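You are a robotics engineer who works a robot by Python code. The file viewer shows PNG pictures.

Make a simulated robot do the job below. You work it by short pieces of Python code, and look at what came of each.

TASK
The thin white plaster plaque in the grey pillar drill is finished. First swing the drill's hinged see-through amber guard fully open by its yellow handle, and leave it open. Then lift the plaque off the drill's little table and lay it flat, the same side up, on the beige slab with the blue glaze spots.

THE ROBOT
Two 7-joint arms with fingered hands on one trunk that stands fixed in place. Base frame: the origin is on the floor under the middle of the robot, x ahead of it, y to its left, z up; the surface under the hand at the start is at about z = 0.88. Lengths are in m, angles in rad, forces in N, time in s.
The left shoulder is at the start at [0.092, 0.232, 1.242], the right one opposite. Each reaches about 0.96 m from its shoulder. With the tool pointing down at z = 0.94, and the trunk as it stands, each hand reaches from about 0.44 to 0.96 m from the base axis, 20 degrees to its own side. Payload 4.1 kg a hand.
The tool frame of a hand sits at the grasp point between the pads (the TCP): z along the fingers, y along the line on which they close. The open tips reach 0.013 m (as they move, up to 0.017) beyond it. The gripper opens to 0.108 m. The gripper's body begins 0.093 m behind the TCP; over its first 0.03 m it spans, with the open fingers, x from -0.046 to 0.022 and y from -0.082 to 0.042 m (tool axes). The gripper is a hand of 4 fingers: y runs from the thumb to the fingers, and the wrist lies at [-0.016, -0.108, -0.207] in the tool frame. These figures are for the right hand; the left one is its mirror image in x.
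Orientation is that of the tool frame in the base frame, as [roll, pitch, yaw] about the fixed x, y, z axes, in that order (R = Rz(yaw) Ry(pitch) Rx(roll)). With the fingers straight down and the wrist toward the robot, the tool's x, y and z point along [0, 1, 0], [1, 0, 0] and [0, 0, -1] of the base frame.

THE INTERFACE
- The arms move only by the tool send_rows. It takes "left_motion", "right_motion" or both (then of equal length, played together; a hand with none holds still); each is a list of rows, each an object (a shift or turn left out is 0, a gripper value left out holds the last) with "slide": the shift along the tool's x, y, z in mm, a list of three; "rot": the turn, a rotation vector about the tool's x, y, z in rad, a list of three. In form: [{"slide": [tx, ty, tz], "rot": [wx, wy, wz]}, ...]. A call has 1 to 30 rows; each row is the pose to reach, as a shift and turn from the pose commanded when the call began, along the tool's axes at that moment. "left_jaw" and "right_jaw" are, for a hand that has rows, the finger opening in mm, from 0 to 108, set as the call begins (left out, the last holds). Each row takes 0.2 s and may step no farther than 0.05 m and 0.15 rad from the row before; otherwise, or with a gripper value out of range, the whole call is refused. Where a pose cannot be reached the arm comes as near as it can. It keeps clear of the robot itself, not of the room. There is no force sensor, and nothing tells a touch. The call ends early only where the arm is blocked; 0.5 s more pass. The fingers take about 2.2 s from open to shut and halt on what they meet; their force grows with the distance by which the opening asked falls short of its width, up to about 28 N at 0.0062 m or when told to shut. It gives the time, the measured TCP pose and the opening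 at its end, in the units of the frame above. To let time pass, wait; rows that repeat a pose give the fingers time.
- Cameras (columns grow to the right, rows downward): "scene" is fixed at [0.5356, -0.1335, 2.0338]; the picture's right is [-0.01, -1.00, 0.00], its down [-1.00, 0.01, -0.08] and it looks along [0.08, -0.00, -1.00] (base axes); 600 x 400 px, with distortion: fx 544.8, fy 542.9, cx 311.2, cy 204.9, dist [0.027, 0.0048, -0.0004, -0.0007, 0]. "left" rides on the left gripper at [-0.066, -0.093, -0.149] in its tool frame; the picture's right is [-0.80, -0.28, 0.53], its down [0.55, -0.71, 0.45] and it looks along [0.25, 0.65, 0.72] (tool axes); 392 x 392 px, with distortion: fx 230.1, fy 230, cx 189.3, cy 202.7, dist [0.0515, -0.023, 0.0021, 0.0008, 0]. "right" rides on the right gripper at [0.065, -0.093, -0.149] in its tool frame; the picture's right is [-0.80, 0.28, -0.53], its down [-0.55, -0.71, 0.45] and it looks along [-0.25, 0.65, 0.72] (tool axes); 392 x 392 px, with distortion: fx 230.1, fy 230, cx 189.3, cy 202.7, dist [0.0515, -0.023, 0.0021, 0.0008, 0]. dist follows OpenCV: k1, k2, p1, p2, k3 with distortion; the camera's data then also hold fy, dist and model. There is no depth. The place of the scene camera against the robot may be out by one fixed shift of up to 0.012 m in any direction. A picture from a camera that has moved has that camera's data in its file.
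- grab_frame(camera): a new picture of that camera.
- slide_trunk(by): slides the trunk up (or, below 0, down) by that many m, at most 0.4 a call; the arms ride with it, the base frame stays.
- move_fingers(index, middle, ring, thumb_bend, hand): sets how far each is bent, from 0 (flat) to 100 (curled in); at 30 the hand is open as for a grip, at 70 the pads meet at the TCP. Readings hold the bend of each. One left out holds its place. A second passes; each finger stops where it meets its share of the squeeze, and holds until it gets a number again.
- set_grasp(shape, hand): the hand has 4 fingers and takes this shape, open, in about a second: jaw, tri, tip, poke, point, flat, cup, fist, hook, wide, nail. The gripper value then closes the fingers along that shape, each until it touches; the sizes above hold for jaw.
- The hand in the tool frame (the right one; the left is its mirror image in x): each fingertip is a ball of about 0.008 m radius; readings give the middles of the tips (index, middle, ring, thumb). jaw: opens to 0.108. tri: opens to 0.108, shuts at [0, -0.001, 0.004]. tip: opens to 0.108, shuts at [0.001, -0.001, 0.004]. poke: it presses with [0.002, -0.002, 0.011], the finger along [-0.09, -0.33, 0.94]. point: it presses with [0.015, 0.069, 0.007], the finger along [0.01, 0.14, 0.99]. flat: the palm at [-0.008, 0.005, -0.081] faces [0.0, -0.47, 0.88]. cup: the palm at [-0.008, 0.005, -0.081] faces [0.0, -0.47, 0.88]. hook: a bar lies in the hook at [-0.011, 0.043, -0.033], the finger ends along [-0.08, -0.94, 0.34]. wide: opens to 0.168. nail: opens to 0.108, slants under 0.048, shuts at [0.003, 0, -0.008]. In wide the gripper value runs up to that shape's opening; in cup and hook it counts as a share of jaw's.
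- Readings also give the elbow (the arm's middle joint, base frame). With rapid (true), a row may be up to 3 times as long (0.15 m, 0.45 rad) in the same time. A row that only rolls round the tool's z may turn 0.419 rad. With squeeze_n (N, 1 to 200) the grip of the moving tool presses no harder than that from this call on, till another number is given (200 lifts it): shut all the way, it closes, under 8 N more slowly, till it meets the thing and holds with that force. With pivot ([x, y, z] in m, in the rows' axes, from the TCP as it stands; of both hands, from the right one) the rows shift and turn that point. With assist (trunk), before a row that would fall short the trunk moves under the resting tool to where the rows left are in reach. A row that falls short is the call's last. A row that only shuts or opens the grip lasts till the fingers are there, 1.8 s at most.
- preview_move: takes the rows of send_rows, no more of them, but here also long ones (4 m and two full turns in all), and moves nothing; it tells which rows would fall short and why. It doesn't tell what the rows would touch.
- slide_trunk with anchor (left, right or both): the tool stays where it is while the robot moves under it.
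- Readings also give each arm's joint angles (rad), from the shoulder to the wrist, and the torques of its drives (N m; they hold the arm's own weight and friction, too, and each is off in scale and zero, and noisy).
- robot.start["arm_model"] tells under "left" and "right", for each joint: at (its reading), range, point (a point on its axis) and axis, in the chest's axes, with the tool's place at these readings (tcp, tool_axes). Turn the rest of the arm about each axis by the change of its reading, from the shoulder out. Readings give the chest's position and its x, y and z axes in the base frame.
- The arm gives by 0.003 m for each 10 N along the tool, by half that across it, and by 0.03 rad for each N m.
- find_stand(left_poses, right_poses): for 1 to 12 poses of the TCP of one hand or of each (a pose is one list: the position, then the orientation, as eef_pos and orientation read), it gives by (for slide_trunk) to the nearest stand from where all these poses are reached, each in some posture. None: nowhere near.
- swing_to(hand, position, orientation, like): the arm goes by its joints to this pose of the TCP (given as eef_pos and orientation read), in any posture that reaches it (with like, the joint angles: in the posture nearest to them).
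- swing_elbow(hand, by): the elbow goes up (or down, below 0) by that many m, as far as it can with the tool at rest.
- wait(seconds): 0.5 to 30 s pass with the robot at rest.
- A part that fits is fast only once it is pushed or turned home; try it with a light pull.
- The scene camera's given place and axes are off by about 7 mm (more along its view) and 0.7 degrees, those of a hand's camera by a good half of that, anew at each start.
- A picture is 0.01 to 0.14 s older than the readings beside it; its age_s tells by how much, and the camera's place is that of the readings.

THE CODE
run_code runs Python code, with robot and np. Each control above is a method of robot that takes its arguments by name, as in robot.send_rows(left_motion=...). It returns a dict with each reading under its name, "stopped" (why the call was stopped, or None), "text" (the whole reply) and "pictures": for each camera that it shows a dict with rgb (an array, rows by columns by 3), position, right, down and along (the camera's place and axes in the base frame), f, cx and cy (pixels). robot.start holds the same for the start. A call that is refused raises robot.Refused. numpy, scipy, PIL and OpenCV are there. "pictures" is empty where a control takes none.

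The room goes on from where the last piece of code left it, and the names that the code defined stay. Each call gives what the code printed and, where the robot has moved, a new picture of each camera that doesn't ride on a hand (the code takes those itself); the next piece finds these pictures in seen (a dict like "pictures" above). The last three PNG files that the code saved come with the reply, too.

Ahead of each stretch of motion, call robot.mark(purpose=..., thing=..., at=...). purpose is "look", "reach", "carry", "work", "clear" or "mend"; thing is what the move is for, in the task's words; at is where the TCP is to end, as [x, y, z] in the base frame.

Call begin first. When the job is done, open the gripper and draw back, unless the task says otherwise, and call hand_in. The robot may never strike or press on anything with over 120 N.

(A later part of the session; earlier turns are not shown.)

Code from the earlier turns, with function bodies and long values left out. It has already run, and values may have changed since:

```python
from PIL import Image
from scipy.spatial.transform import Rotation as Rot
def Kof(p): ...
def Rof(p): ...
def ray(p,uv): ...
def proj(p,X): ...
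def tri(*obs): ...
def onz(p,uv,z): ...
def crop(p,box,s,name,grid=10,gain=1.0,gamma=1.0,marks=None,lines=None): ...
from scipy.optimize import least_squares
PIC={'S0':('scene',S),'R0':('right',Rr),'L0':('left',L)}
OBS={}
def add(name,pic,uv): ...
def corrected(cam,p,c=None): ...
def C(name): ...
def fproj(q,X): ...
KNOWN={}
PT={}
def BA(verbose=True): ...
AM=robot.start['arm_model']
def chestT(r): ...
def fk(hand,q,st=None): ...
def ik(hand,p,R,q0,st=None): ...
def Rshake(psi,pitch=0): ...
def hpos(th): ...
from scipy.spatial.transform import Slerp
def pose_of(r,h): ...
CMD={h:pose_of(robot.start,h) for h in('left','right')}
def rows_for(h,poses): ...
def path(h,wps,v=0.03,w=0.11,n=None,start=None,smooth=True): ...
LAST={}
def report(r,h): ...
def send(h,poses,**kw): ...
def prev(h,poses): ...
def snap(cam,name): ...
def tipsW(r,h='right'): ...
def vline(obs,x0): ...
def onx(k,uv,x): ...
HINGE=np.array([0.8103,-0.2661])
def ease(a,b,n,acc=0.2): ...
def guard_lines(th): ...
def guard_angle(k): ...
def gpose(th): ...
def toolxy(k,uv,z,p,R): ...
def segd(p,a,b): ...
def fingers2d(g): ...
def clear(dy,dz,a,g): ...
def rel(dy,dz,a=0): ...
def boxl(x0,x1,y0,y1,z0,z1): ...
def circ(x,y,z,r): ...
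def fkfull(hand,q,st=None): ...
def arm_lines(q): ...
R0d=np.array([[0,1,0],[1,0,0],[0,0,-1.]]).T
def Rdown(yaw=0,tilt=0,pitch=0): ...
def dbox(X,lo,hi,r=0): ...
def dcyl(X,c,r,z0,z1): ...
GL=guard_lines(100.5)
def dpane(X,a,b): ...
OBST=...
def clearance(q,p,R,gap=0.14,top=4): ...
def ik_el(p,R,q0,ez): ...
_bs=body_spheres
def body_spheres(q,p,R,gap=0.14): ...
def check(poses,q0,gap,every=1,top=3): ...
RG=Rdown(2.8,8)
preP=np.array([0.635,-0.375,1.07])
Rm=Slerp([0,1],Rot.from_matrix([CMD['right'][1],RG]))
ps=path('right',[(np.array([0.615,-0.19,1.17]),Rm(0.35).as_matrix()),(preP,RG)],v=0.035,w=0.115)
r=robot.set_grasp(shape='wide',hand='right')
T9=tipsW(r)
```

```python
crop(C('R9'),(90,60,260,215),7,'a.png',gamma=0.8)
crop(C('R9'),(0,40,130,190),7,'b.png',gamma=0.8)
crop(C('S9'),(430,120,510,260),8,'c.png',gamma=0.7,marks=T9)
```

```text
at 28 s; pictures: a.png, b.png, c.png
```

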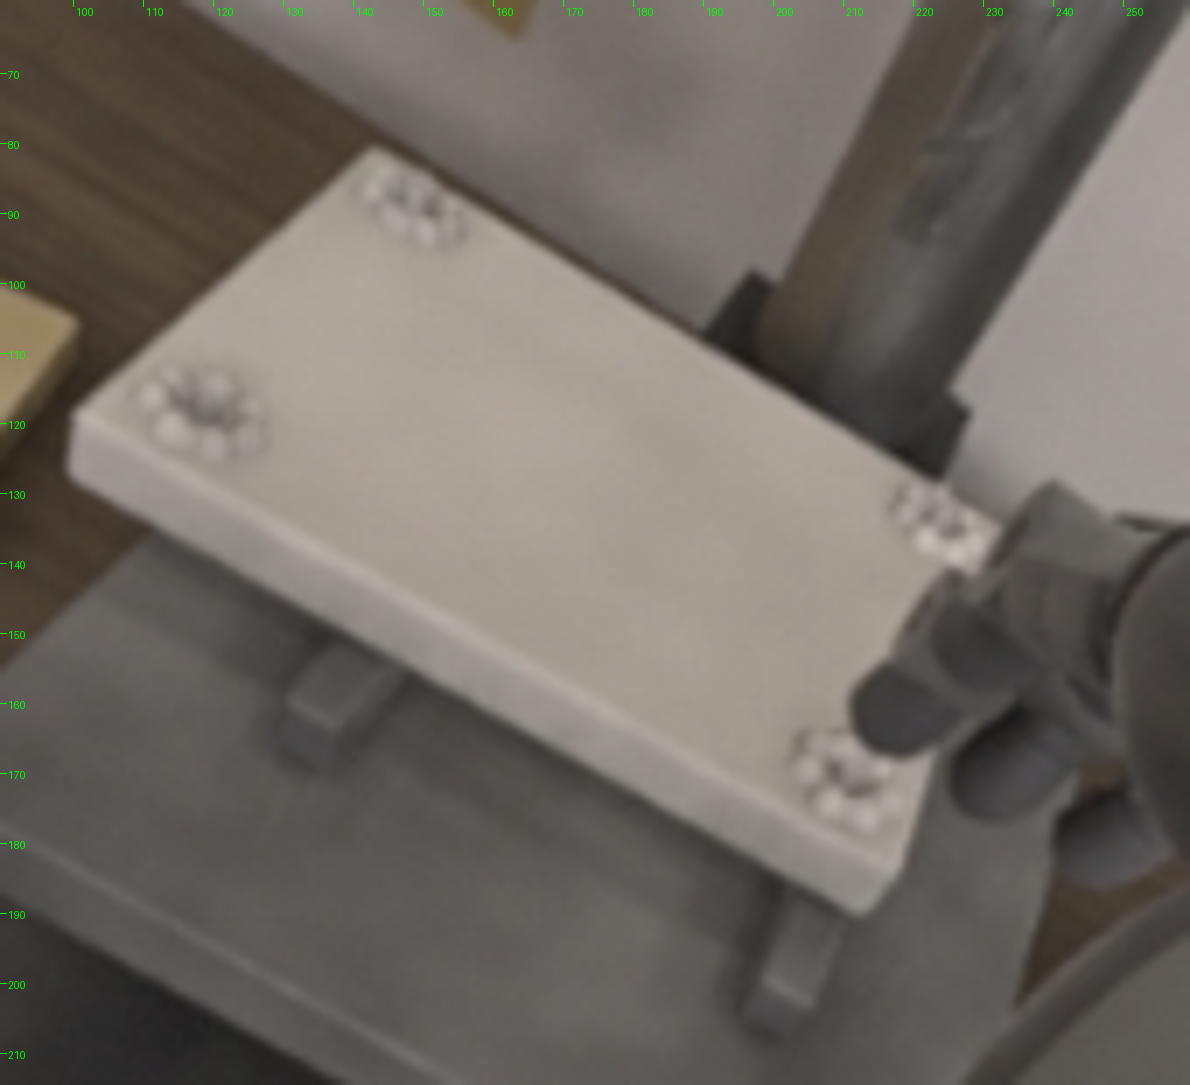

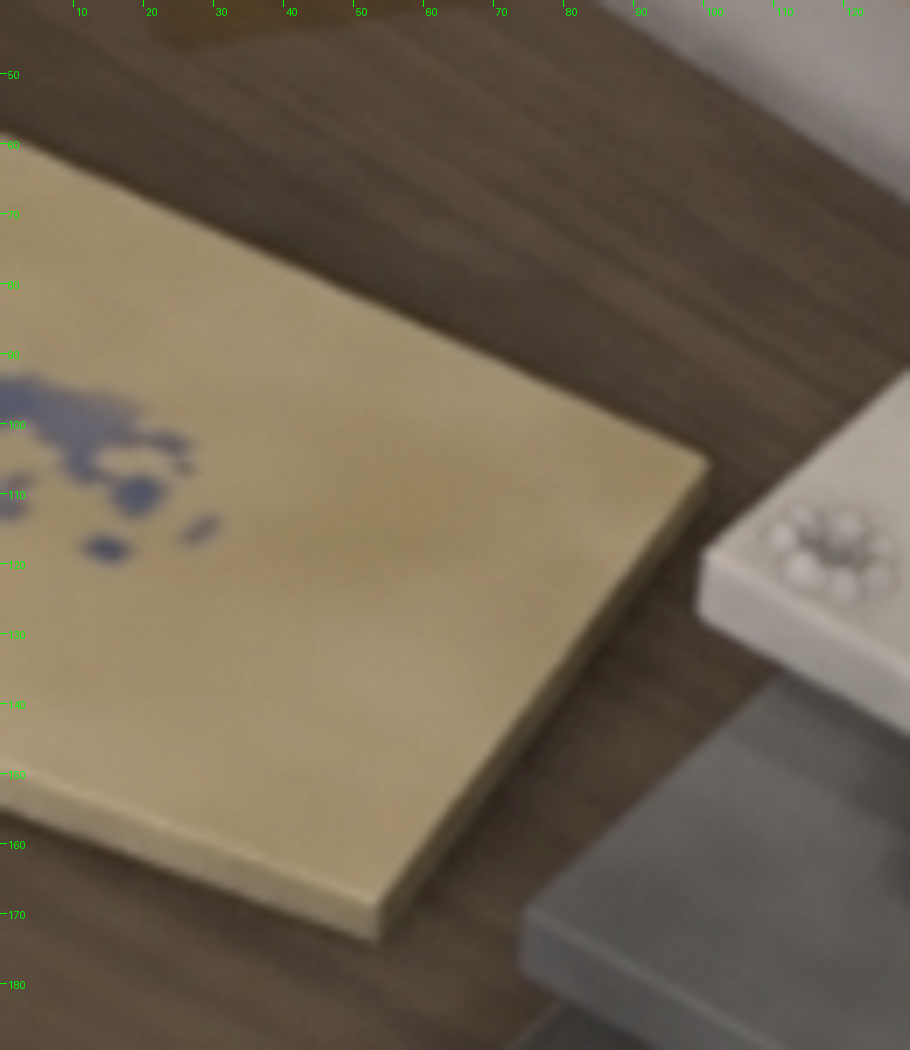

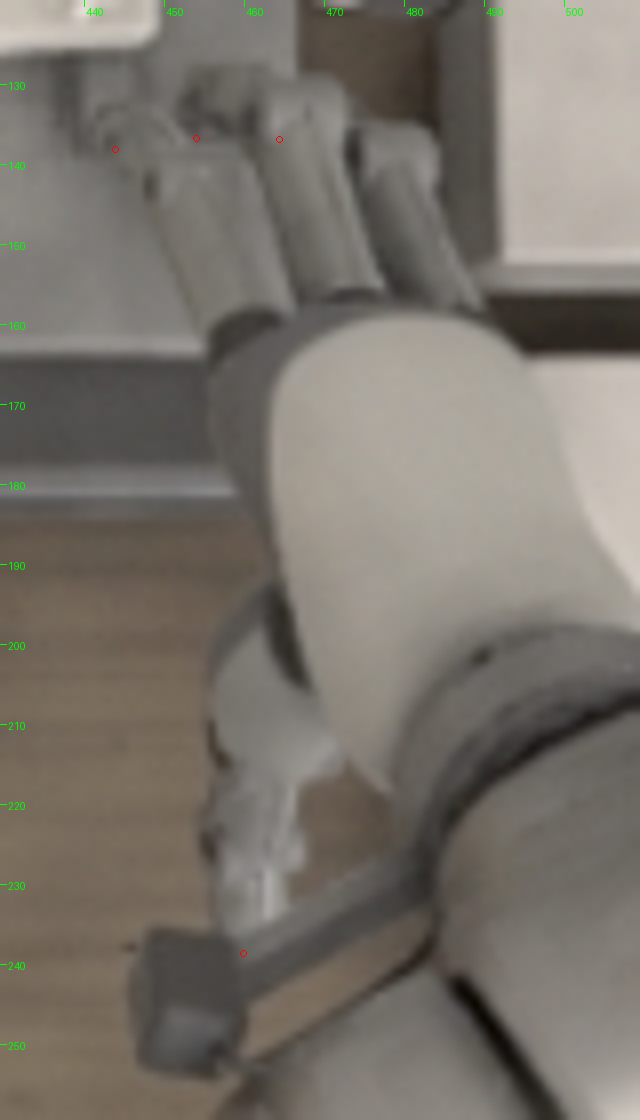

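```python
for n,uv in {'pl_BL':(143,80),'pl_FL':(100.2,118.3),'plb_FL':(99,127.3),'pl_FR':(218,183.7),'plb_FR':(212.7,190.7),'ros_FL':(118.7,118),'ros_BL':(148.3,88.7),'ros_FR':(210.3,170),'bar1':(134.3,162),'bar2':(201.7,201.2),'bit':(220,93),'rod_bot':(185.5,21.5),'tab_FL':(74,169.7),'tabb_FL':(73.7,178.5),'slab_BR':(101,105.3),'slab_FR':(53.3,168.5),'spot':(14.7,117.8)}.items(): add(n,'R9',uv)
OBS['slab_FR'].pop('R0')
for n,i,uv in [('t9i',0,(217.7,161)),('t9m',1,(232,170))]:
    KNOWN[n]=(T9[i],0.001); add(n,'R9',uv)
BA()
print('slab bottom',onx('R9',(53.3,174.3),PT['slab_FR'][0]))
p9,R9=pose_of(LAST['r'],'right')
print('thumb IP',R9.T@(tri((C('R9'),(178,333)),(C('S9'),(455.8,224)))[0]-p9),'MP',R9.T@(tri((C('R9'),(206,279)),(C('S9'),(456,212)))[0]-p9))
```

```text
scene [-0.0091  0.0053 -0.0136  0.0056 -0.0025  0.011 ]
left [-0.0011  0.0017  0.0002  0.0073  0.0013 -0.0001]
right [-0.0011  0.0042 -0.0057 -0.0018  0.0033 -0.0078]
ros_BL [ 0.8666 -0.2308  1.03  ] {'S0': [-0.3, -0.2], 'R1': [0.7, -0.5], 'R4': [0.0, -0.1], 'R2': [0.1, 1.3], 'R8': [-0.4, -0.1], 'R9': [0.2, -0.0]}
ros_FL [ 0.771  -0.2353  1.0297] {'S0': [-0.2, 0.2], 'R0': [-0.1, -0.7], 'R4': [-0.3, 0.3], 'R8': [0.0, -0.9], 'R9': [0.2, 0.2]}
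ros_FR [ 0.7776 -0.3708  1.03  ] {'S0': [-0.1, -0.2], 'R0': [-0.1, -0.3], 'R1': [0.1, -0.9], 'R2': [-0.0, 0.9], 'R9': [0.1, 0.4]}
pl_BL [ 0.8823 -0.214   1.0285] {'S0': [0.2, -0.0], 'R0': [-0.4, 0.3], 'L0': [-0.3, -0.3], 'R1': [0.6, -0.6], 'R4': [-0.1, 0.3], 'R2': [-0.0, 1.4], 'R8': [-0.2, -0.1], 'R9': [0.2, -0.2]}
pl_FL [ 0.7548 -0.2196  1.0283] {'S0': [0.4, 0.3], 'R0': [0.2, -0.2], 'R4': [0.1, -0.2], 'R8': [0.3, -0.1], 'R9': [-0.0, -0.4]}
pl_FR [ 0.7641 -0.3884  1.0285] {'S0': [0.3, -0.5], 'R0': [-0.4, 0.3], 'R1': [0.3, 0.4], 'R2': [-0.3, 0.2], 'R9': [0.4, 0.2]}
tab_FL [ 0.6901 -0.2313  0.9976] {'S0': [0.1, -0.0], 'R0': [0.3, -0.7], 'R4': [-0.1, -0.1], 'R8': [0.4, 0.2], 'R9': [-0.2, 0.4]}
tab_FR [ 0.6922 -0.4297  0.9974] {'S0': [-0.2, 0.6], 'R0': [0.7, 0.1], 'R1': [-0.3, 0.0]}
bar1 [ 0.7358 -0.281   1.0115] {'S0': [0.1, -0.1], 'R0': [-0.4, -1.0], 'R1': [0.2, 0.1], 'R4': [-0.1, -0.1], 'R9': [0.1, 0.2]}
bar2 [ 0.7373 -0.3803  1.0115] {'S0': [0.3, -0.2], 'R0': [-0.1, -0.4], 'R1': [-0.3, -0.4], 'R2': [0.3, 0.9], 'R9': [0.2, 0.1]}
slab_BR [ 0.9373 -0.123   0.8954] {'S0': [-0.1, 0.0], 'R0': [0.3, 0.3], 'L0': [0.0, 0.1], 'R9': [-0.0, -0.3]}
slab_FR [ 0.7436 -0.1625  0.8954] {'S0': [-0.3, 0.4], 'R9': [0.3, -0.1]}
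cube1_BL [ 0.8005 -0.5057  0.9221] {'S0': [-0.0, -0.1], 'R0': [-0.0, 0.1]}
cube1_BR [ 0.8002 -0.579   0.9221] {'S0': [0.2, 0.1], 'R0': [-0.3, -0.2]}
slab_BL [0.8896 0.1102 0.8954] {'S0': [-0.2, -0.2], 'L0': [0.3, 0.1]}
slab_FL [0.6969 0.0698 0.8954] {'S0': [0.3, -0.1], 'L0': [-0.2, 0.2]}
spot [ 0.7932 -0.0565  0.8954] {'S0': [-0.3, 0.2], 'L0': [0.1, 0.1], 'R9': [0.3, -0.1]}
sw_BL [ 0.7188 -0.2947  1.345 ] {'S0': [-0.4, 0.2], 'R0': [0.3, 0.8], 'R4': [-0.8, 0.1]}
sw_TR [ 0.7191 -0.3636  1.416 ] {'S0': [-0.0, -0.0], 'R0': [0.1, 0.0]}
guard_TR [ 0.7383 -0.3834  1.2799] {'R1': [0.1, -0.5], 'R0': [-0.8, -0.1]}
sw_BR [ 0.7191 -0.3637  1.345 ] {'R1': [-0.4, -0.5], 'R0': [-0.5, 0.4], 'R4': [-0.2, 0.4]}
h_root [ 0.7354 -0.3702  1.2305] {'R1': [0.0, -0.2], 'R0': [-0.2, -0.0]}
rod_bot [ 0.8092 -0.2647  1.1486] {'R1': [0.7, 0.0], 'S0': [0.5, -0.1], 'R9': [-0.3, -0.3]}
bit [ 0.7877 -0.3298  1.1185] {'R1': [0.2, -0.6], 'R0': [-0.5, 0.7], 'R8': [-0.3, -0.0], 'R9': [-0.3, -0.2]}
t1i [ 0.6687 -0.4225  1.2307] {'R1': [0.6, -0.4], 'S1': [-0.4, -0.5]}
t1m [ 0.6682 -0.4231  1.2121] {'R1': [0.4, -0.1]}
t1t [ 0.6344 -0.3818  1.2192] {'S1': [0.3, 0.4]}
plb_FL [ 0.7543 -0.2199  1.0134] {'R4': [-0.4, 0.2], 'R8': [0.0, 0.2], 'R9': [-0.1, 0.3]}
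plb_BL [ 0.8825 -0.2136  1.0133] {'R4': [0.2, 0.1], 'R8': [-0.2, -0.3]}
tabb_FL [ 0.6896 -0.2316  0.9818] {'R4': [-0.2, -0.2], 'R8': [-0.2, 0.4], 'R9': [-0.4, 0.4]}
tabb_BL [ 0.8893 -0.2296  0.9809] {'R4': [0.4, 0.1], 'R8': [-0.4, -0.0]}
plb_FR [ 0.7639 -0.3883  1.0133] {'R2': [0.1, 0.5], 'R1': [0.0, -0.5], 'R9': [0.2, -0.3]}
t9i [ 0.7214 -0.3627  1.0908] {'R9': [0.1, -0.1]}
t9m [ 0.725  -0.381   1.0878] {'R9': [0.2, 0.2]}
slab bottom [ 0.7436 -0.1614  0.8794]
thumb IP [-0.0067 -0.064  -0.009 ] MP [ 0.0077 -0.045  -0.0488]
at 28 s; pictures: none, as the robot has not moved
```

```python
hov=np.array([0.828,-0.368,1.048])
ps=path('right',[(np.array([0.73,-0.375,1.055]),RG),(hov,RG)],v=0.022)
print(len(ps))
check(ps,LAST['r']['right_joint angles'],0.148,1,4)
prev('right',ps)
```

```text
12
0 [ 0.639 -0.375  1.069] [ 0.6   0.87 -0.04  2.    0.95 -1.7   0.57] 0.0 [ 0.29 -0.51  1.04] [('index-bit', 0.066), ('index-chuck', 0.086), ('ring-bit', 0.093), ('palm-chuck', 0.094)]
1 [ 0.652 -0.375  1.067] [ 0.62  0.86 -0.06  1.95  0.93 -1.69  0.55] 0.0 [ 0.3  -0.5   1.05] [('index-bit', 0.056), ('index-chuck', 0.079), ('palm-chuck', 0.084), ('ring-bit', 0.088)]
2 [ 0.671 -0.375  1.063] [ 0.66  0.84 -0.09  1.88  0.92 -1.66  0.53] 0.0 [ 0.31 -0.5   1.05] [('index-bit', 0.041), ('index-chuck', 0.068), ('palm-chuck', 0.069), ('palm-bit', 0.079)]
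3 [ 0.691 -0.375  1.06 ] [ 0.7   0.83 -0.12  1.81  0.9  -1.63  0.5 ] 0.0 [ 0.32 -0.49  1.06] [('index-bit', 0.03), ('palm-chuck', 0.055), ('index-chuck', 0.056), ('palm-bit', 0.062)]
4 [ 0.711 -0.375  1.057] [ 0.74  0.81 -0.15  1.73  0.89 -1.6   0.47] 0.0 [ 0.33 -0.48  1.06] [('index-bit', 0.025), ('palm-chuck', 0.044), ('palm-bit', 0.046), ('index-chuck', 0.047)]
5 [ 0.731 -0.375  1.055] [ 0.78  0.8  -0.17  1.65  0.88 -1.57  0.44] 0.0 [ 0.35 -0.47  1.07] [('index-bit', 0.024), ('palm-bit', 0.034), ('palm-chuck', 0.037), ('index-chuck', 0.042)]
6 [ 0.751 -0.375  1.053] [ 0.82  0.78 -0.2   1.57  0.87 -1.54  0.41] 0.0 [ 0.36 -0.46  1.08] [('index-bit', 0.026), ('palm-bit', 0.028), ('palm-chuck', 0.034), ('index-chuck', 0.041)]
7 [ 0.771 -0.373  1.051] [ 0.87  0.76 -0.22  1.48  0.86 -1.5   0.38] 0.0 [ 0.37 -0.45  1.08] [('palm-bit', 0.027), ('index-bit', 0.03), ('palm-chuck', 0.03), ('thumb-bit', 0.044)]
8 [ 0.792 -0.372  1.05 ] [ 0.92  0.74 -0.25  1.38  0.85 -1.47  0.35] 0.0 [ 0.38 -0.44  1.09] [('palm-chuck', 0.027), ('palm-bit', 0.027), ('wrist-head', 0.032), ('thumb-bit', 0.034)]
9 [ 0.811 -0.37   1.049] [ 0.97  0.72 -0.27  1.28  0.85 -1.43  0.31] 0.0 [ 0.4  -0.43  1.1 ] [('wrist-head', 0.021), ('palm-chuck', 0.023), ('housing-head', 0.025), ('palm-bit', 0.028)]
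10 [ 0.824 -0.368  1.048] [ 1.01  0.7  -0.29  1.21  0.85 -1.4   0.29] 0.0 [ 0.41 -0.42  1.11] [('wrist-head', 0.016), ('housing-head', 0.019), ('bracket-chuck', 0.019), ('palm-chuck', 0.021)]
11 [ 0.828 -0.368  1.048] [ 1.02  0.7  -0.3   1.18  0.85 -1.39  0.28] 0.0 [ 0.41 -0.42  1.12] [('wrist-head', 0.014), ('bracket-chuck', 0.015), ('housing-head', 0.017), ('palm-chuck', 0.02)]
every row is in reach
right fingertips at the last pose, as now bent (base frame): [[0.917, -0.356, 1.069], [0.919, -0.374, 1.066], [0.919, -0.393, 1.067], [0.738, -0.383, 1.064]]
at 28 s; pictures: scene
```

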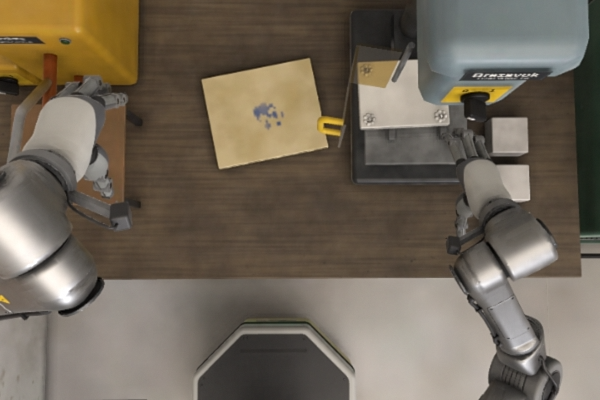

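```python
X,e=tri((C('R9'),(197,98)),(C('L0'),(375,85))); print(X,e)
print(tri((C('R9'),(197,98)),(C('R8'),(177,339))), tri((C('R9'),(197,98)),(C('S0'),(391,15))))
assert X[2]<1.02
hov=np.array([0.828,-0.368,1.041])
ps=path('right',[(np.array([0.73,-0.375,1.048]),RG),(hov,RG)],v=0.022)
r=send('right',ps,right_jaw=148)
snap('right','R10'); snap('scene','S10')
T10=tipsW(r); print(T10)
def plaque_lines(c,yaw,z0=1.0128,th=0.0158,a=0.1277,b=0.169):
    M=Rot.from_euler('z',yaw,degrees=True).as_matrix()
    return [np.array(l)@M.T+np.r_[c,0] for l in boxl(-a/2,a/2,-b/2,b/2,z0,z0+th)]
PC=np.array([0.8232,-0.3012])
crop(C('R10'),(0,0,392,392),3,'a.png',grid=20,gamma=0.8,marks=T10,lines=plaque_lines(PC,2.8))
crop(C('S10'),(330,0,560,260),4,'b.png',gamma=0.8,marks=T10)
```

```text
[ 0.9992 -0.291   0.9933] [0.0007, 0.0007]
(array([ 0.9627, -0.2943,  1.0128]), [0.0015, 0.0015]) (array([ 0.9884, -0.2882,  0.997 ]), [0.0035, 0.0035])
t 30.4 stopped None pos [ 0.8272 -0.3663  1.0433] err mm [-0.8  1.7  2.3] rot err [-0.0018  0.0035  0.0058] gap 0.1485
 q [1.0, 0.703, -0.293, 1.222, 0.846, -1.405, 0.291] tau [26.76, 12.36, 5.78, 5.19, -1.08, 0.85, 0.1] elbow [0.4041, -0.4228, 1.1122] chest [0.0064, -0.0003, 1.2179]
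 bend [19.0, 20.0, 18.0, 4.0] tips [[0.0096, 0.0818, -0.0096], [-0.0095, 0.0806, -0.0103], [-0.027, 0.0827, -0.0146], [-0.0099, -0.0829, -0.0093]]
[[ 0.9085 -0.3536  1.0538]
 [ 0.9083 -0.3727  1.0519]
 [ 0.9114 -0.3905  1.0538]
 [ 0.7451 -0.3819  1.0514]]
at 30 s; pictures: scene, a.png, b.png
```

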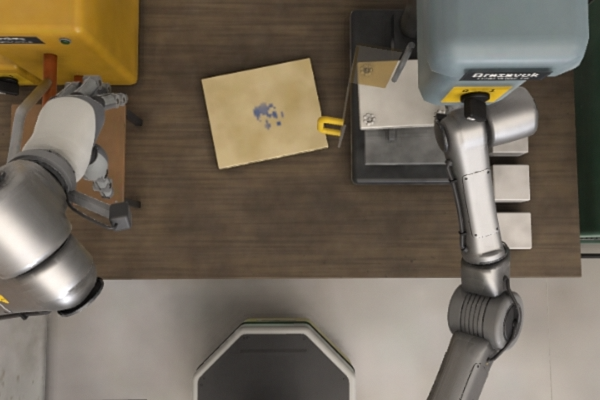

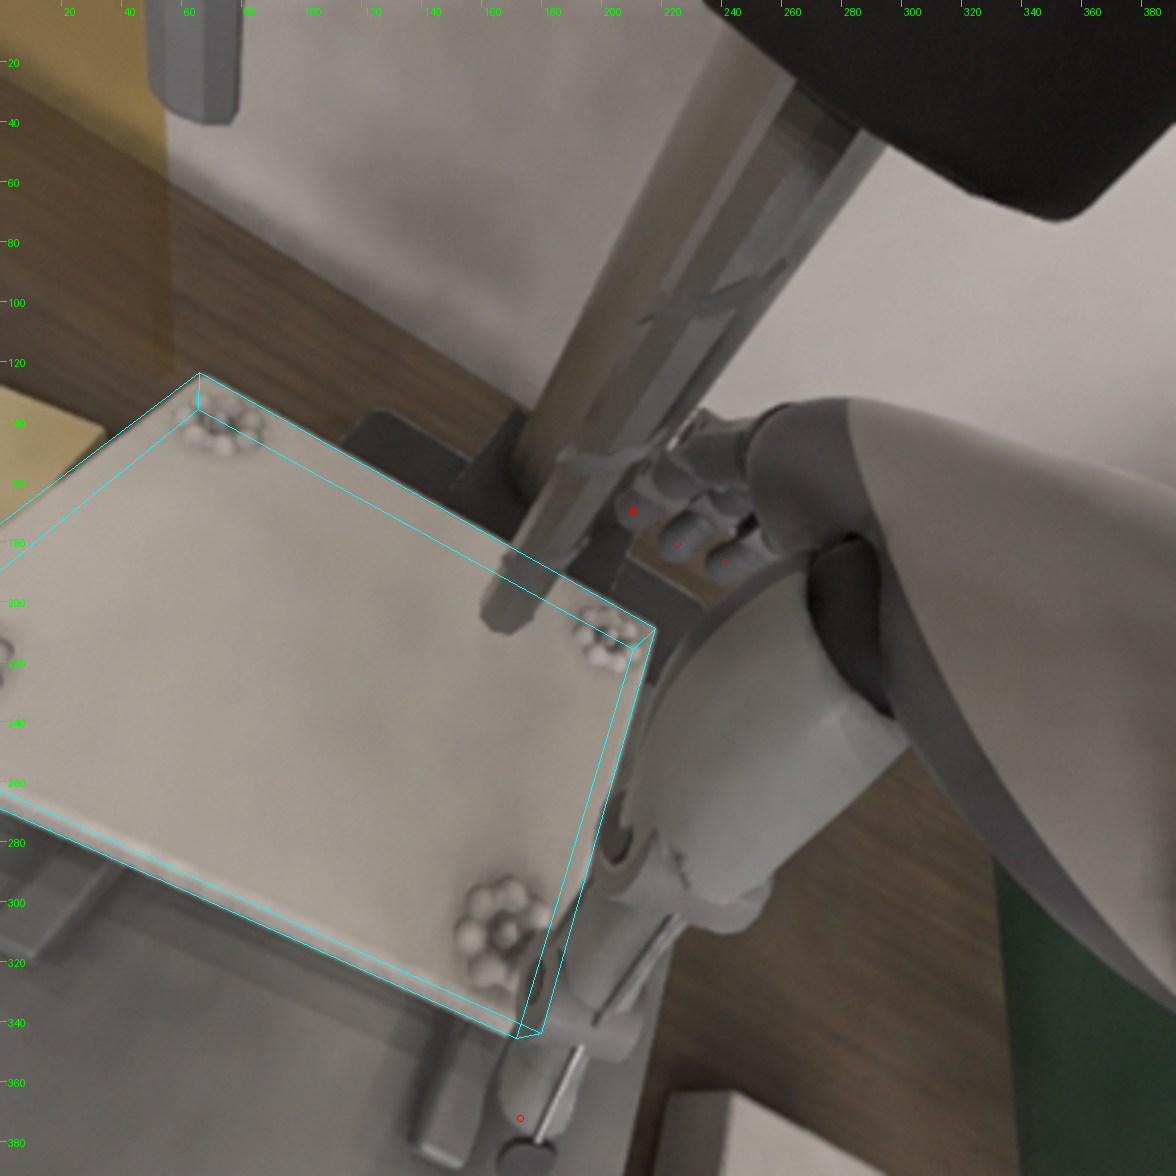

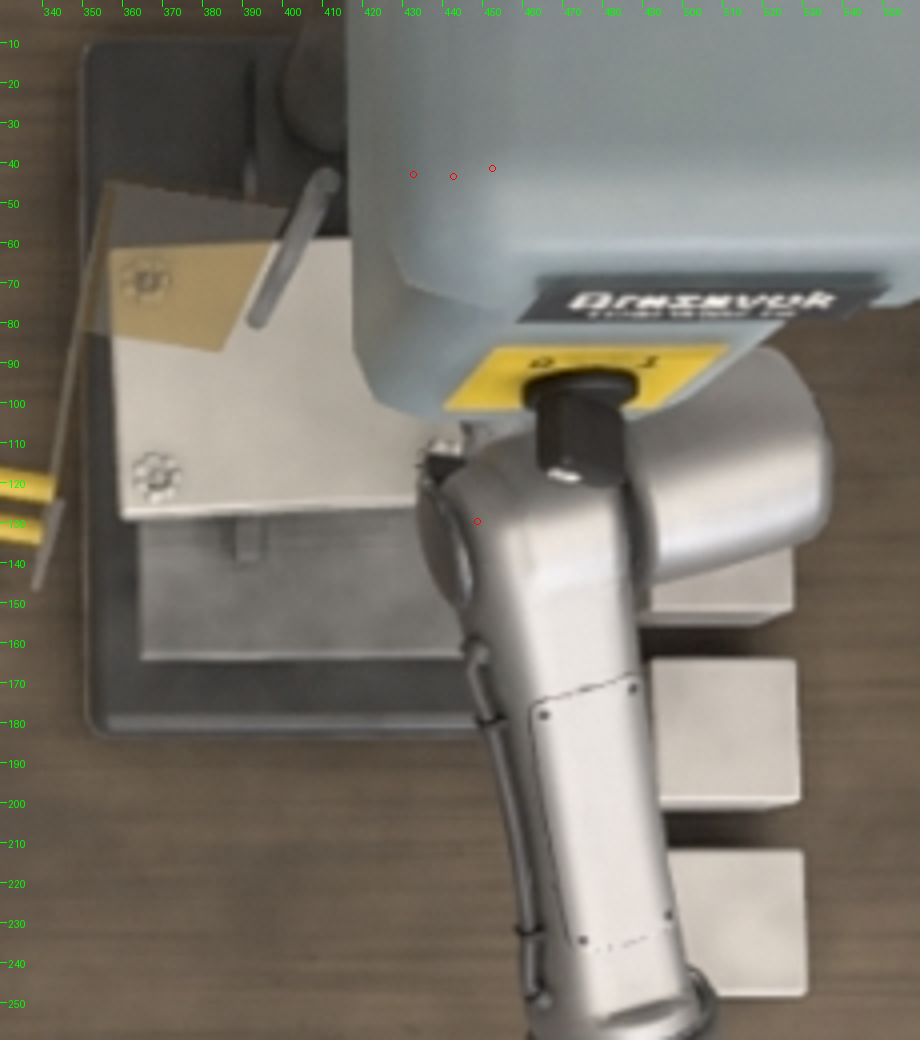

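```python
g1=np.array([0.8273,-0.3535,1.018])
ps=path('right',[(np.array([0.8275,-0.358,1.031]),RG),(g1,RG)],v=0.008)
check(ps[-1:],LAST['r']['right_joint angles'],0.148,1,5)
r=send('right',ps)
print(tipsW(r))
snap('right','R11')
crop(C('R11'),(0,0,392,392),3,'a.png',grid=20,gamma=0.8,marks=tipsW(r),lines=plaque_lines(PC,2.8))
```

```text
0 [ 0.827 -0.354  1.018] [ 0.97  0.67 -0.31  1.22  0.82 -1.36  0.31] 0.0 [ 0.4  -0.41  1.09] [('palm-bit', 0.013), ('bracket-chuck', 0.015), ('flange-chuck', 0.019), ('thumb-bit', 0.019), ('bracket-bit', 0.023)]
t 31.8 stopped None pos [ 0.8256 -0.3514  1.02  ] err mm [-1.7  2.1  2. ] rot err [-0.0018  0.0025  0.0057] gap 0.1485
 q [0.965, 0.675, -0.305, 1.244, 0.815, -1.377, 0.316] tau [27.28, 11.94, 6.04, 5.05, -1.02, 0.8, 0.04] elbow [0.4012, -0.4143, 1.0945] chest [0.0063, -0.0003, 1.2179]
 bend [19.0, 20.0, 18.0, 4.0] tips [[0.0096, 0.0818, -0.0096], [-0.0095, 0.0806, -0.0103], [-0.027, 0.0827, -0.0146], [-0.0099, -0.0829, -0.0093]]
[[ 0.9069 -0.3388  1.0306]
 [ 0.9067 -0.3578  1.0287]
 [ 0.9098 -0.3756  1.0305]
 [ 0.7434 -0.367   1.0281]]
at 32 s; pictures: scene, a.png
```

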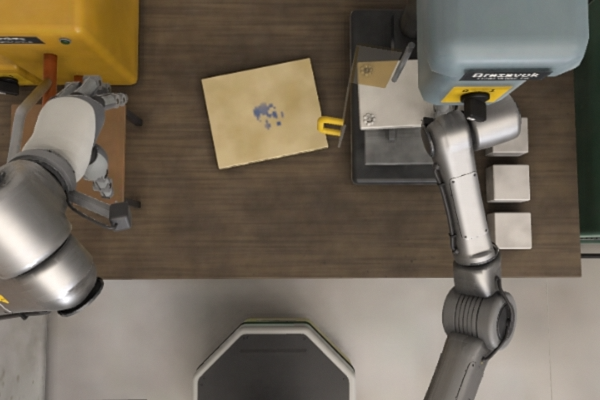

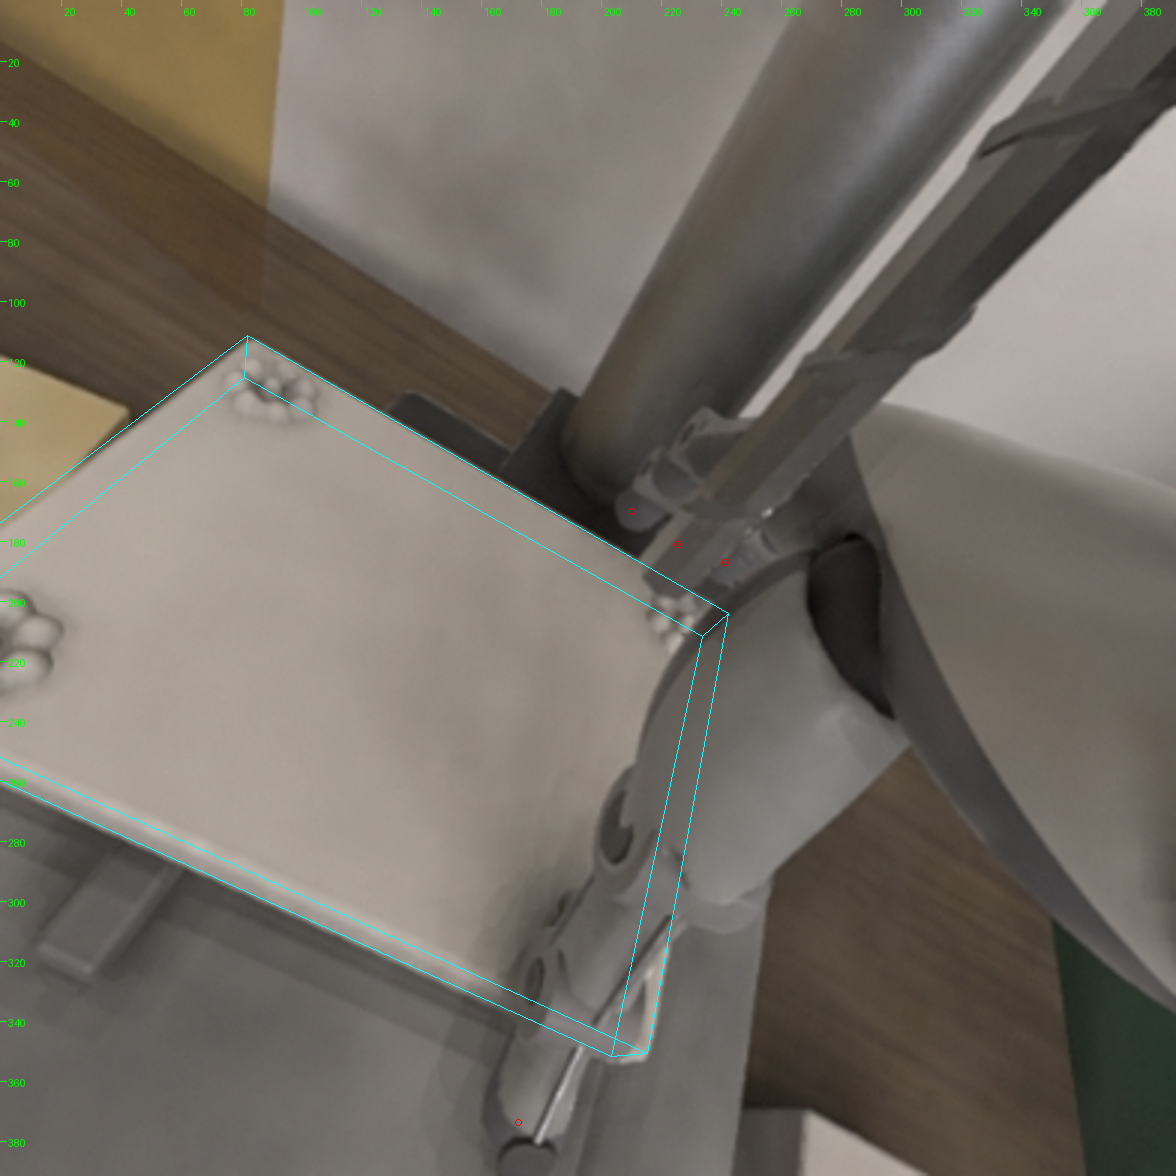

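```python
r=send('right',[CMD['right']],right_jaw=100,squeeze_n=14)
print(tipsW(r))
snap('right','R12'); snap('scene','S12')
crop(C('R12'),(0,60,330,392),3,'a.png',grid=20,gamma=0.8,marks=tipsW(r),lines=plaque_lines(PC,2.8))
```

```text
t 32.9 stopped None pos [ 0.8268 -0.3518  1.0197] err mm [-0.5  1.7  1.7] rot err [-0.0018  0.0025  0.0057] gap 0.1338
 q [0.965, 0.675, -0.305, 1.246, 0.815, -1.379, 0.316] tau [28.08, 12.08, 5.93, 5.07, -1.16, 1.0, 0.03] elbow [0.4, -0.4179, 1.0919] chest [0.0059, -0.0003, 1.2179]
 bend [28.0, 27.0, 27.0, 2.0] tips [[0.0086, 0.0689, -0.0008], [-0.01, 0.0675, -0.0007], [-0.027, 0.0666, -0.0027], [-0.0093, -0.0773, -0.0056]]
[[ 0.8951 -0.3396  1.0215]
 [ 0.8947 -0.3581  1.0188]
 [ 0.8948 -0.3752  1.0185]
 [ 0.7502 -0.366   1.0242]]
at 33 s; pictures: scene, a.png
```

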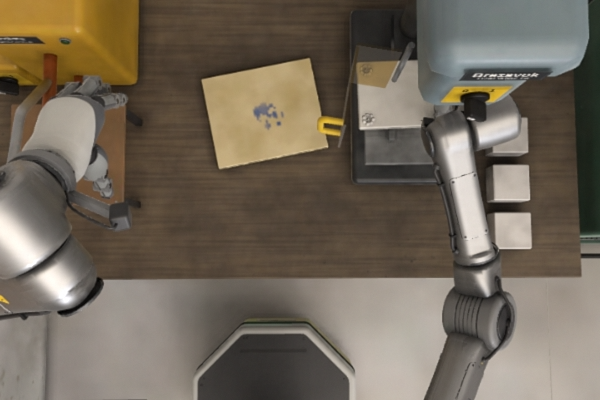

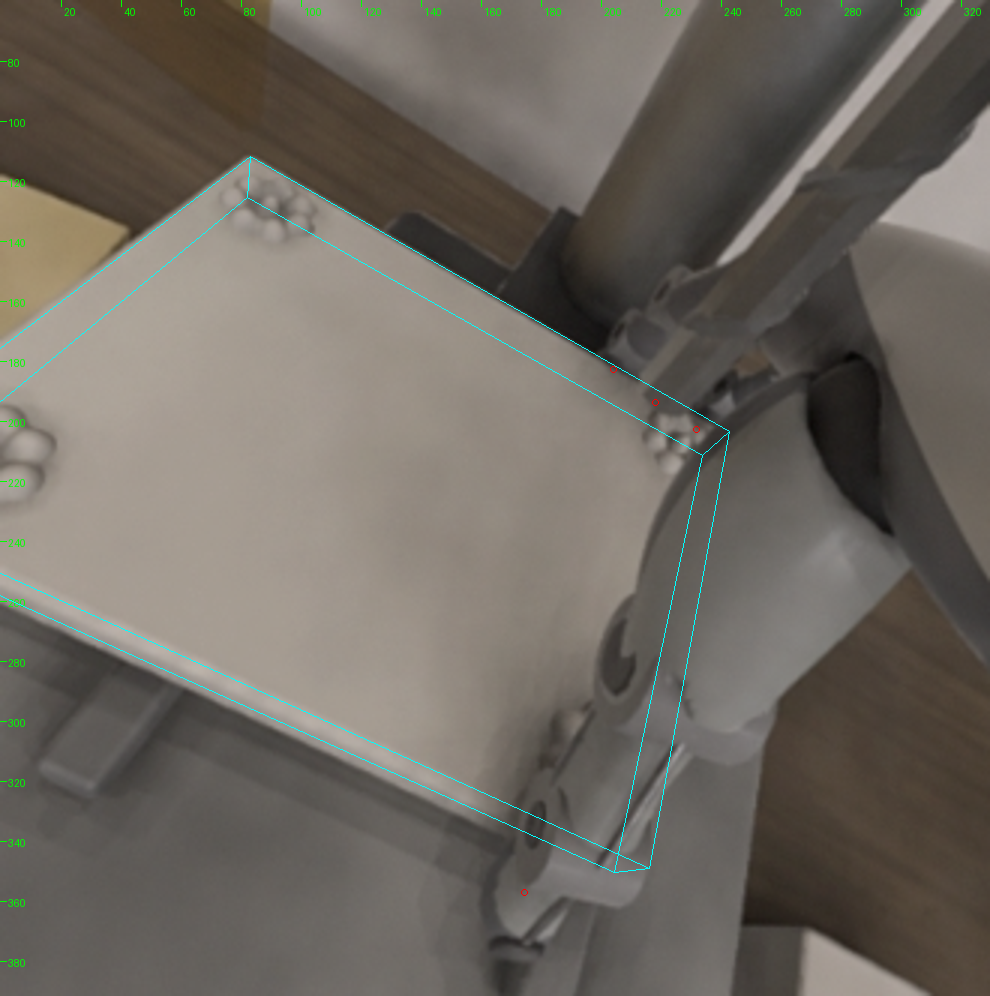

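```python
robot.mark(purpose='carry',thing='the thin white plaster plaque',at=[0.817,-0.01,0.903])
p0=CMD['right'][0]
r=send('right',[(p0+[0,-0.0003,0.002],RG),(p0+[0,-0.0007,0.0045],RG),(p0+[0,-0.001,0.006],RG)])
print(tipsW(r))
snap('right','R13'); snap('scene','S13')
crop(C('R13'),(0,60,330,392),3,'a.png',grid=20,gamma=0.8,marks=tipsW(r),lines=plaque_lines(PC,2.8))
d=np.abs(PIC['R13'][1]['rgb'].astype(int)-PIC['R12'][1]['rgb'].astype(int))
Image.fromarray(np.clip(d*5,0,255).astype(np.uint8)).resize((1000,1000)).save('b.png')
```

```text
t 34.0 stopped None pos [ 0.8247 -0.3529  1.0246] err mm [-2.6  1.6  0.6] rot err [-0.004   0.0073  0.0044] gap 0.1324
 q [0.974, 0.679, -0.304, 1.244, 0.819, -1.389, 0.318] tau [29.11, 13.26, 6.68, 5.74, -1.34, 1.05, 0.05] elbow [0.4019, -0.4166, 1.098] chest [0.0067, -0.0003, 1.2179]
 bend [28.0, 28.0, 28.0, 4.0] tips [[0.0096, 0.0669, -0.0002], [-0.0099, 0.0669, 0.0008], [-0.027, 0.0658, -0.0026], [-0.0098, -0.078, -0.0046]]
[[ 0.891  -0.3399  1.0256]
 [ 0.892  -0.359   1.022 ]
 [ 0.8918 -0.3765  1.023 ]
 [ 0.7474 -0.3674  1.0284]]
at 34 s; pictures: scene, a.png, b.png
```

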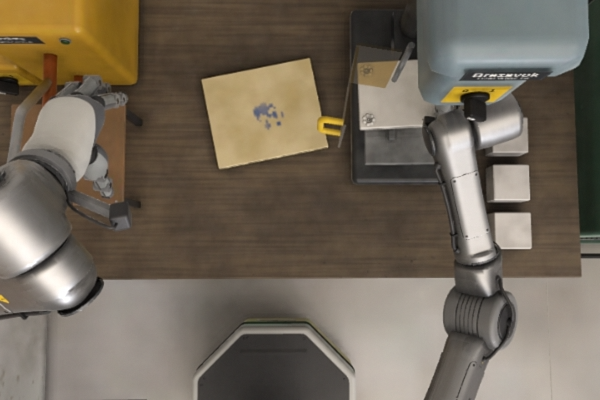

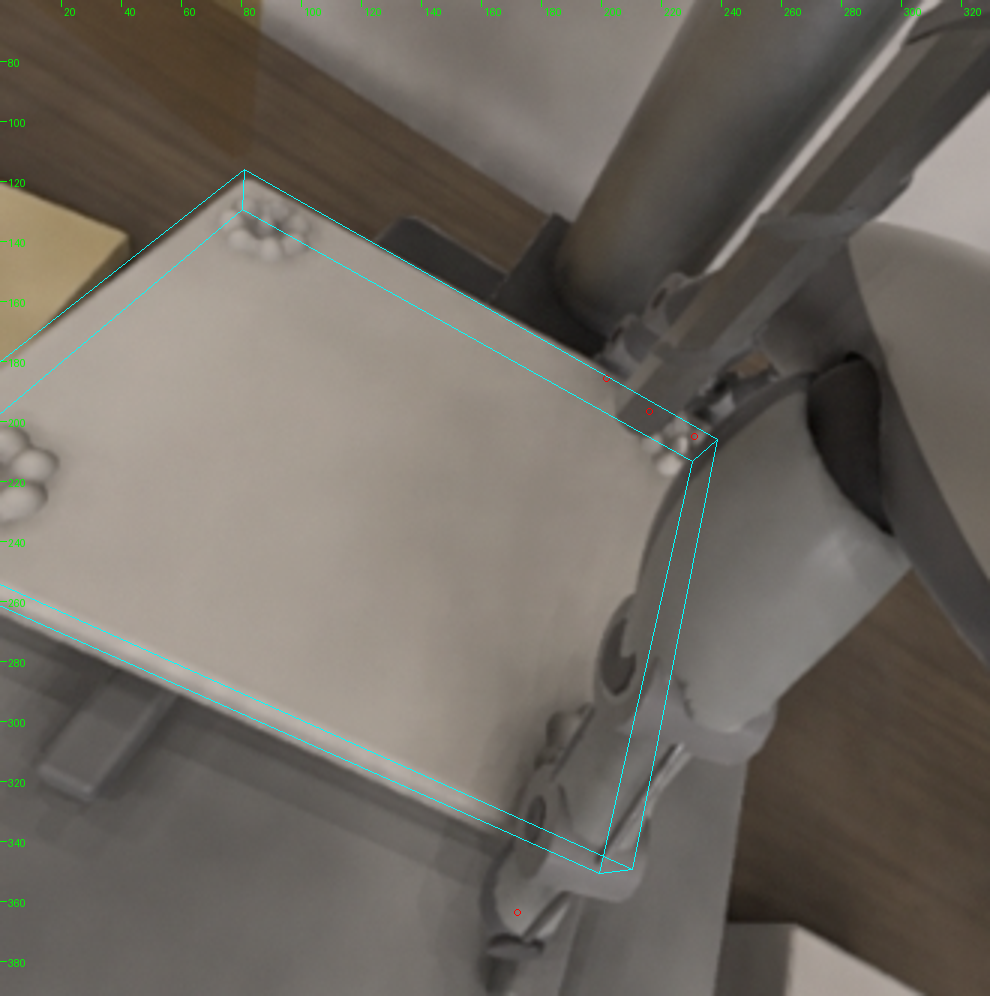

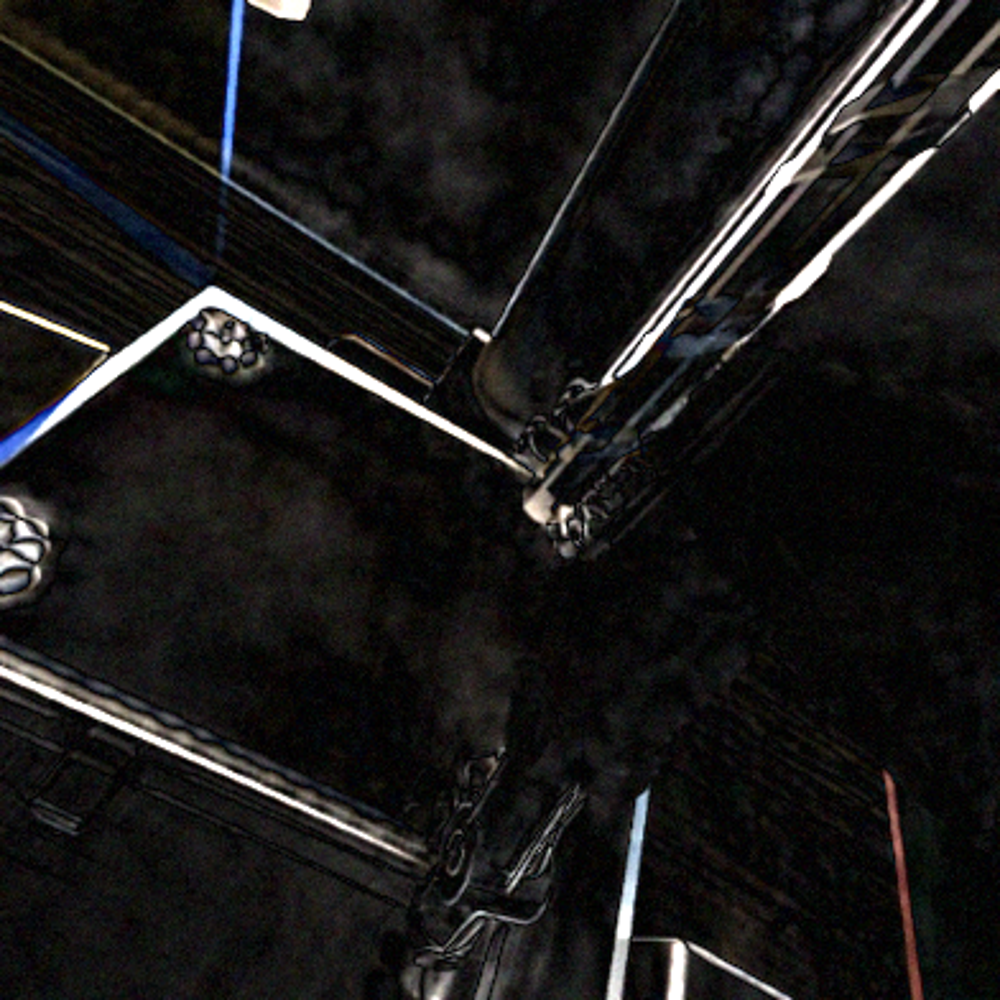

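```python
end=np.array([0.8273-0.022,-0.3535-0.051,1.018])
robot.mark(purpose='carry',thing='the thin white plaster plaque, out from under the bit',at=end.tolist())
p0=CMD['right'][0]
ps=path('right',[(np.array([end[0]+0.003,end[1]+0.007,p0[2]-0.001]),RG),(end,RG)],v=0.008)
print(len(ps))
r=send('right',ps)
print(tipsW(r))
snap('right','R14'); snap('scene','S14')
PC2=PC+[-0.0235,-0.051]
crop(C('R14'),(0,60,330,392),3,'a.png',grid=20,gamma=0.8,marks=tipsW(r),lines=plaque_lines(PC2,2.8))
crop(C('S14'),(330,20,530,200),5,'b.png',gamma=0.8,lines=plaque_lines(PC2,2.8))
```

```text
9
t 36.3 stopped None pos [ 0.8064 -0.4028  1.0205] err mm [1.1 1.7 2.5] rot err [-0.0019  0.0055 -0.0019] gap 0.1321
 q [0.908, 0.75, -0.248, 1.286, 0.867, -1.396, 0.264] tau [25.66, 14.35, 6.12, 4.88, -1.12, 0.43, -0.04] elbow [0.3806, -0.4464, 1.0915] chest [0.0066, -0.0004, 1.218]
 bend [29.0, 28.0, 28.0, 2.0] tips [[0.0096, 0.0669, -0.0002], [-0.0099, 0.0669, 0.0008], [-0.027, 0.0658, -0.0026], [-0.0093, -0.0772, -0.0047]]
[[ 0.8728 -0.3902  1.0216]
 [ 0.8737 -0.4093  1.018 ]
 [ 0.8734 -0.4268  1.019 ]
 [ 0.7298 -0.4163  1.0243]]
at 36 s; pictures: scene, a.png, b.png
```

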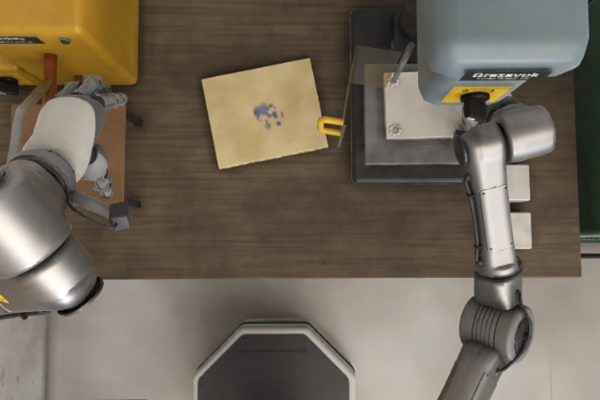

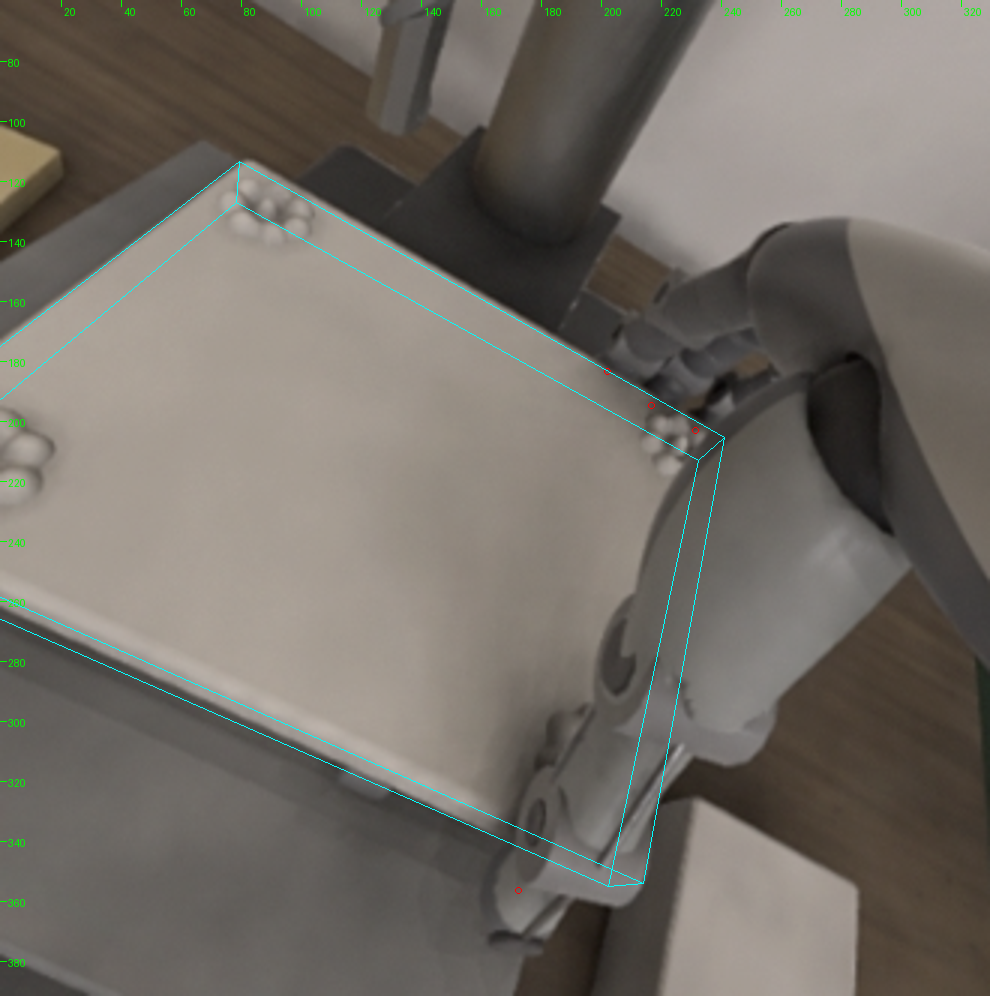

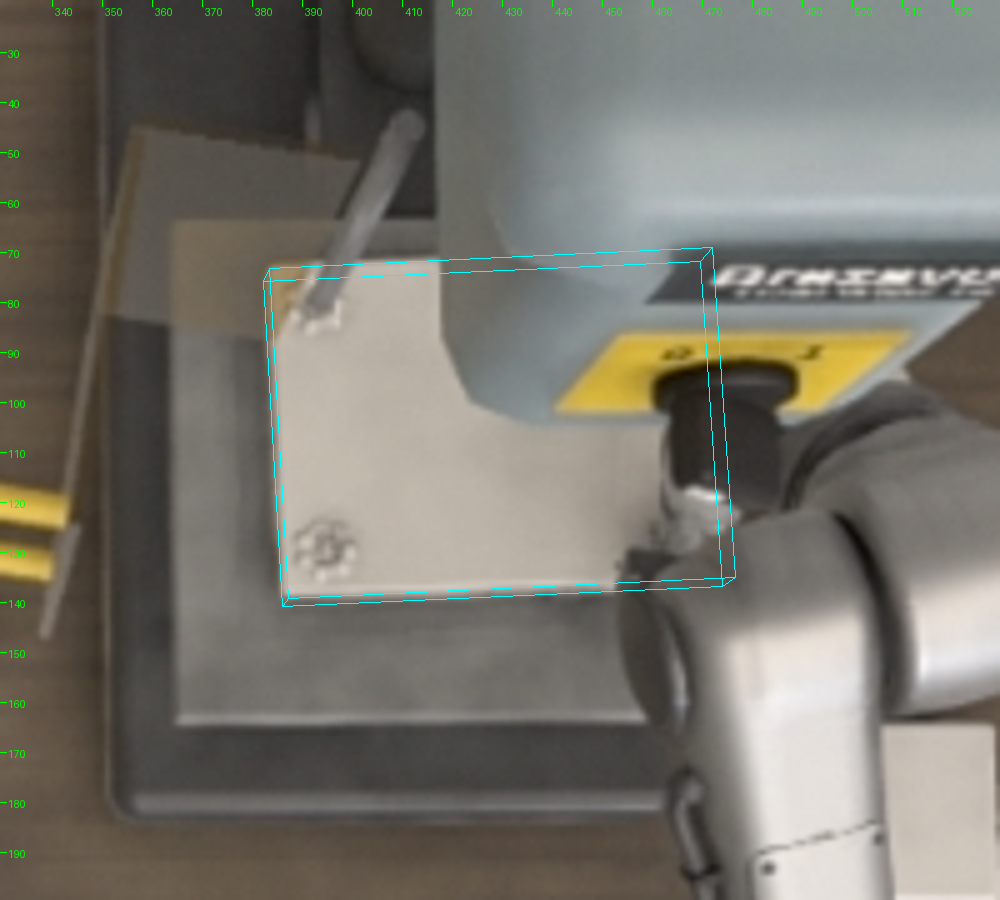

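```python
PC2=np.array([0.8015,-0.3522])
g2=np.array([0.7987,-0.349,1.018])
robot.mark(purpose='reach',thing='the thin white plaster plaque, at its middle',at=g2.tolist())
RG2=Rdown(2.5,8)
ps=[CMD['right'],CMD['right']]+path('right',[(g2,RG2)],v=0.011)
check(ps[-1:],LAST['r']['right_joint angles'],0.148,1,5)
r=send('right',ps,right_jaw=150)
print(tipsW(r))
snap('right','R15'); snap('scene','S15')
crop(C('R15'),(0,0,392,392),3,'a.png',grid=20,gamma=0.8,marks=tipsW(r),lines=plaque_lines(PC2,2.5))
```

```text
0 [ 0.799 -0.349  1.018] [ 0.89  0.69 -0.28  1.38  0.8  -1.42  0.37] 0.0 [ 0.38 -0.43  1.07] [('palm-bit', 0.006), ('thumb-bit', 0.011), ('flange-chuck', 0.028), ('flange-bit', 0.033), ('bracket-chuck', 0.034)]
t 39.5 stopped None pos [ 0.7988 -0.348   1.0201] err mm [0.1 1.  2.1] rot err [-0.0036 -0.0017 -0.0036] gap 0.1502
 q [0.883, 0.696, -0.274, 1.412, 0.792, -1.436, 0.393] tau [25.54, 11.69, 6.57, 5.22, -1.09, 0.68, 0.1] elbow [0.3835, -0.4298, 1.0728] chest [0.0062, -0.0002, 1.2179]
 bend [19.0, 20.0, 17.0, 0.0] tips [[0.0087, 0.0822, -0.0107], [-0.0096, 0.0815, -0.0099], [-0.0275, 0.0836, -0.0142], [-0.0102, -0.0831, -0.0113]]
[[ 0.8806 -0.3376  1.032 ]
 [ 0.8807 -0.3556  1.0287]
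 [ 0.8835 -0.3738  1.0306]
 [ 0.7162 -0.363   1.0298]]
at 40 s; pictures: scene, a.png
```

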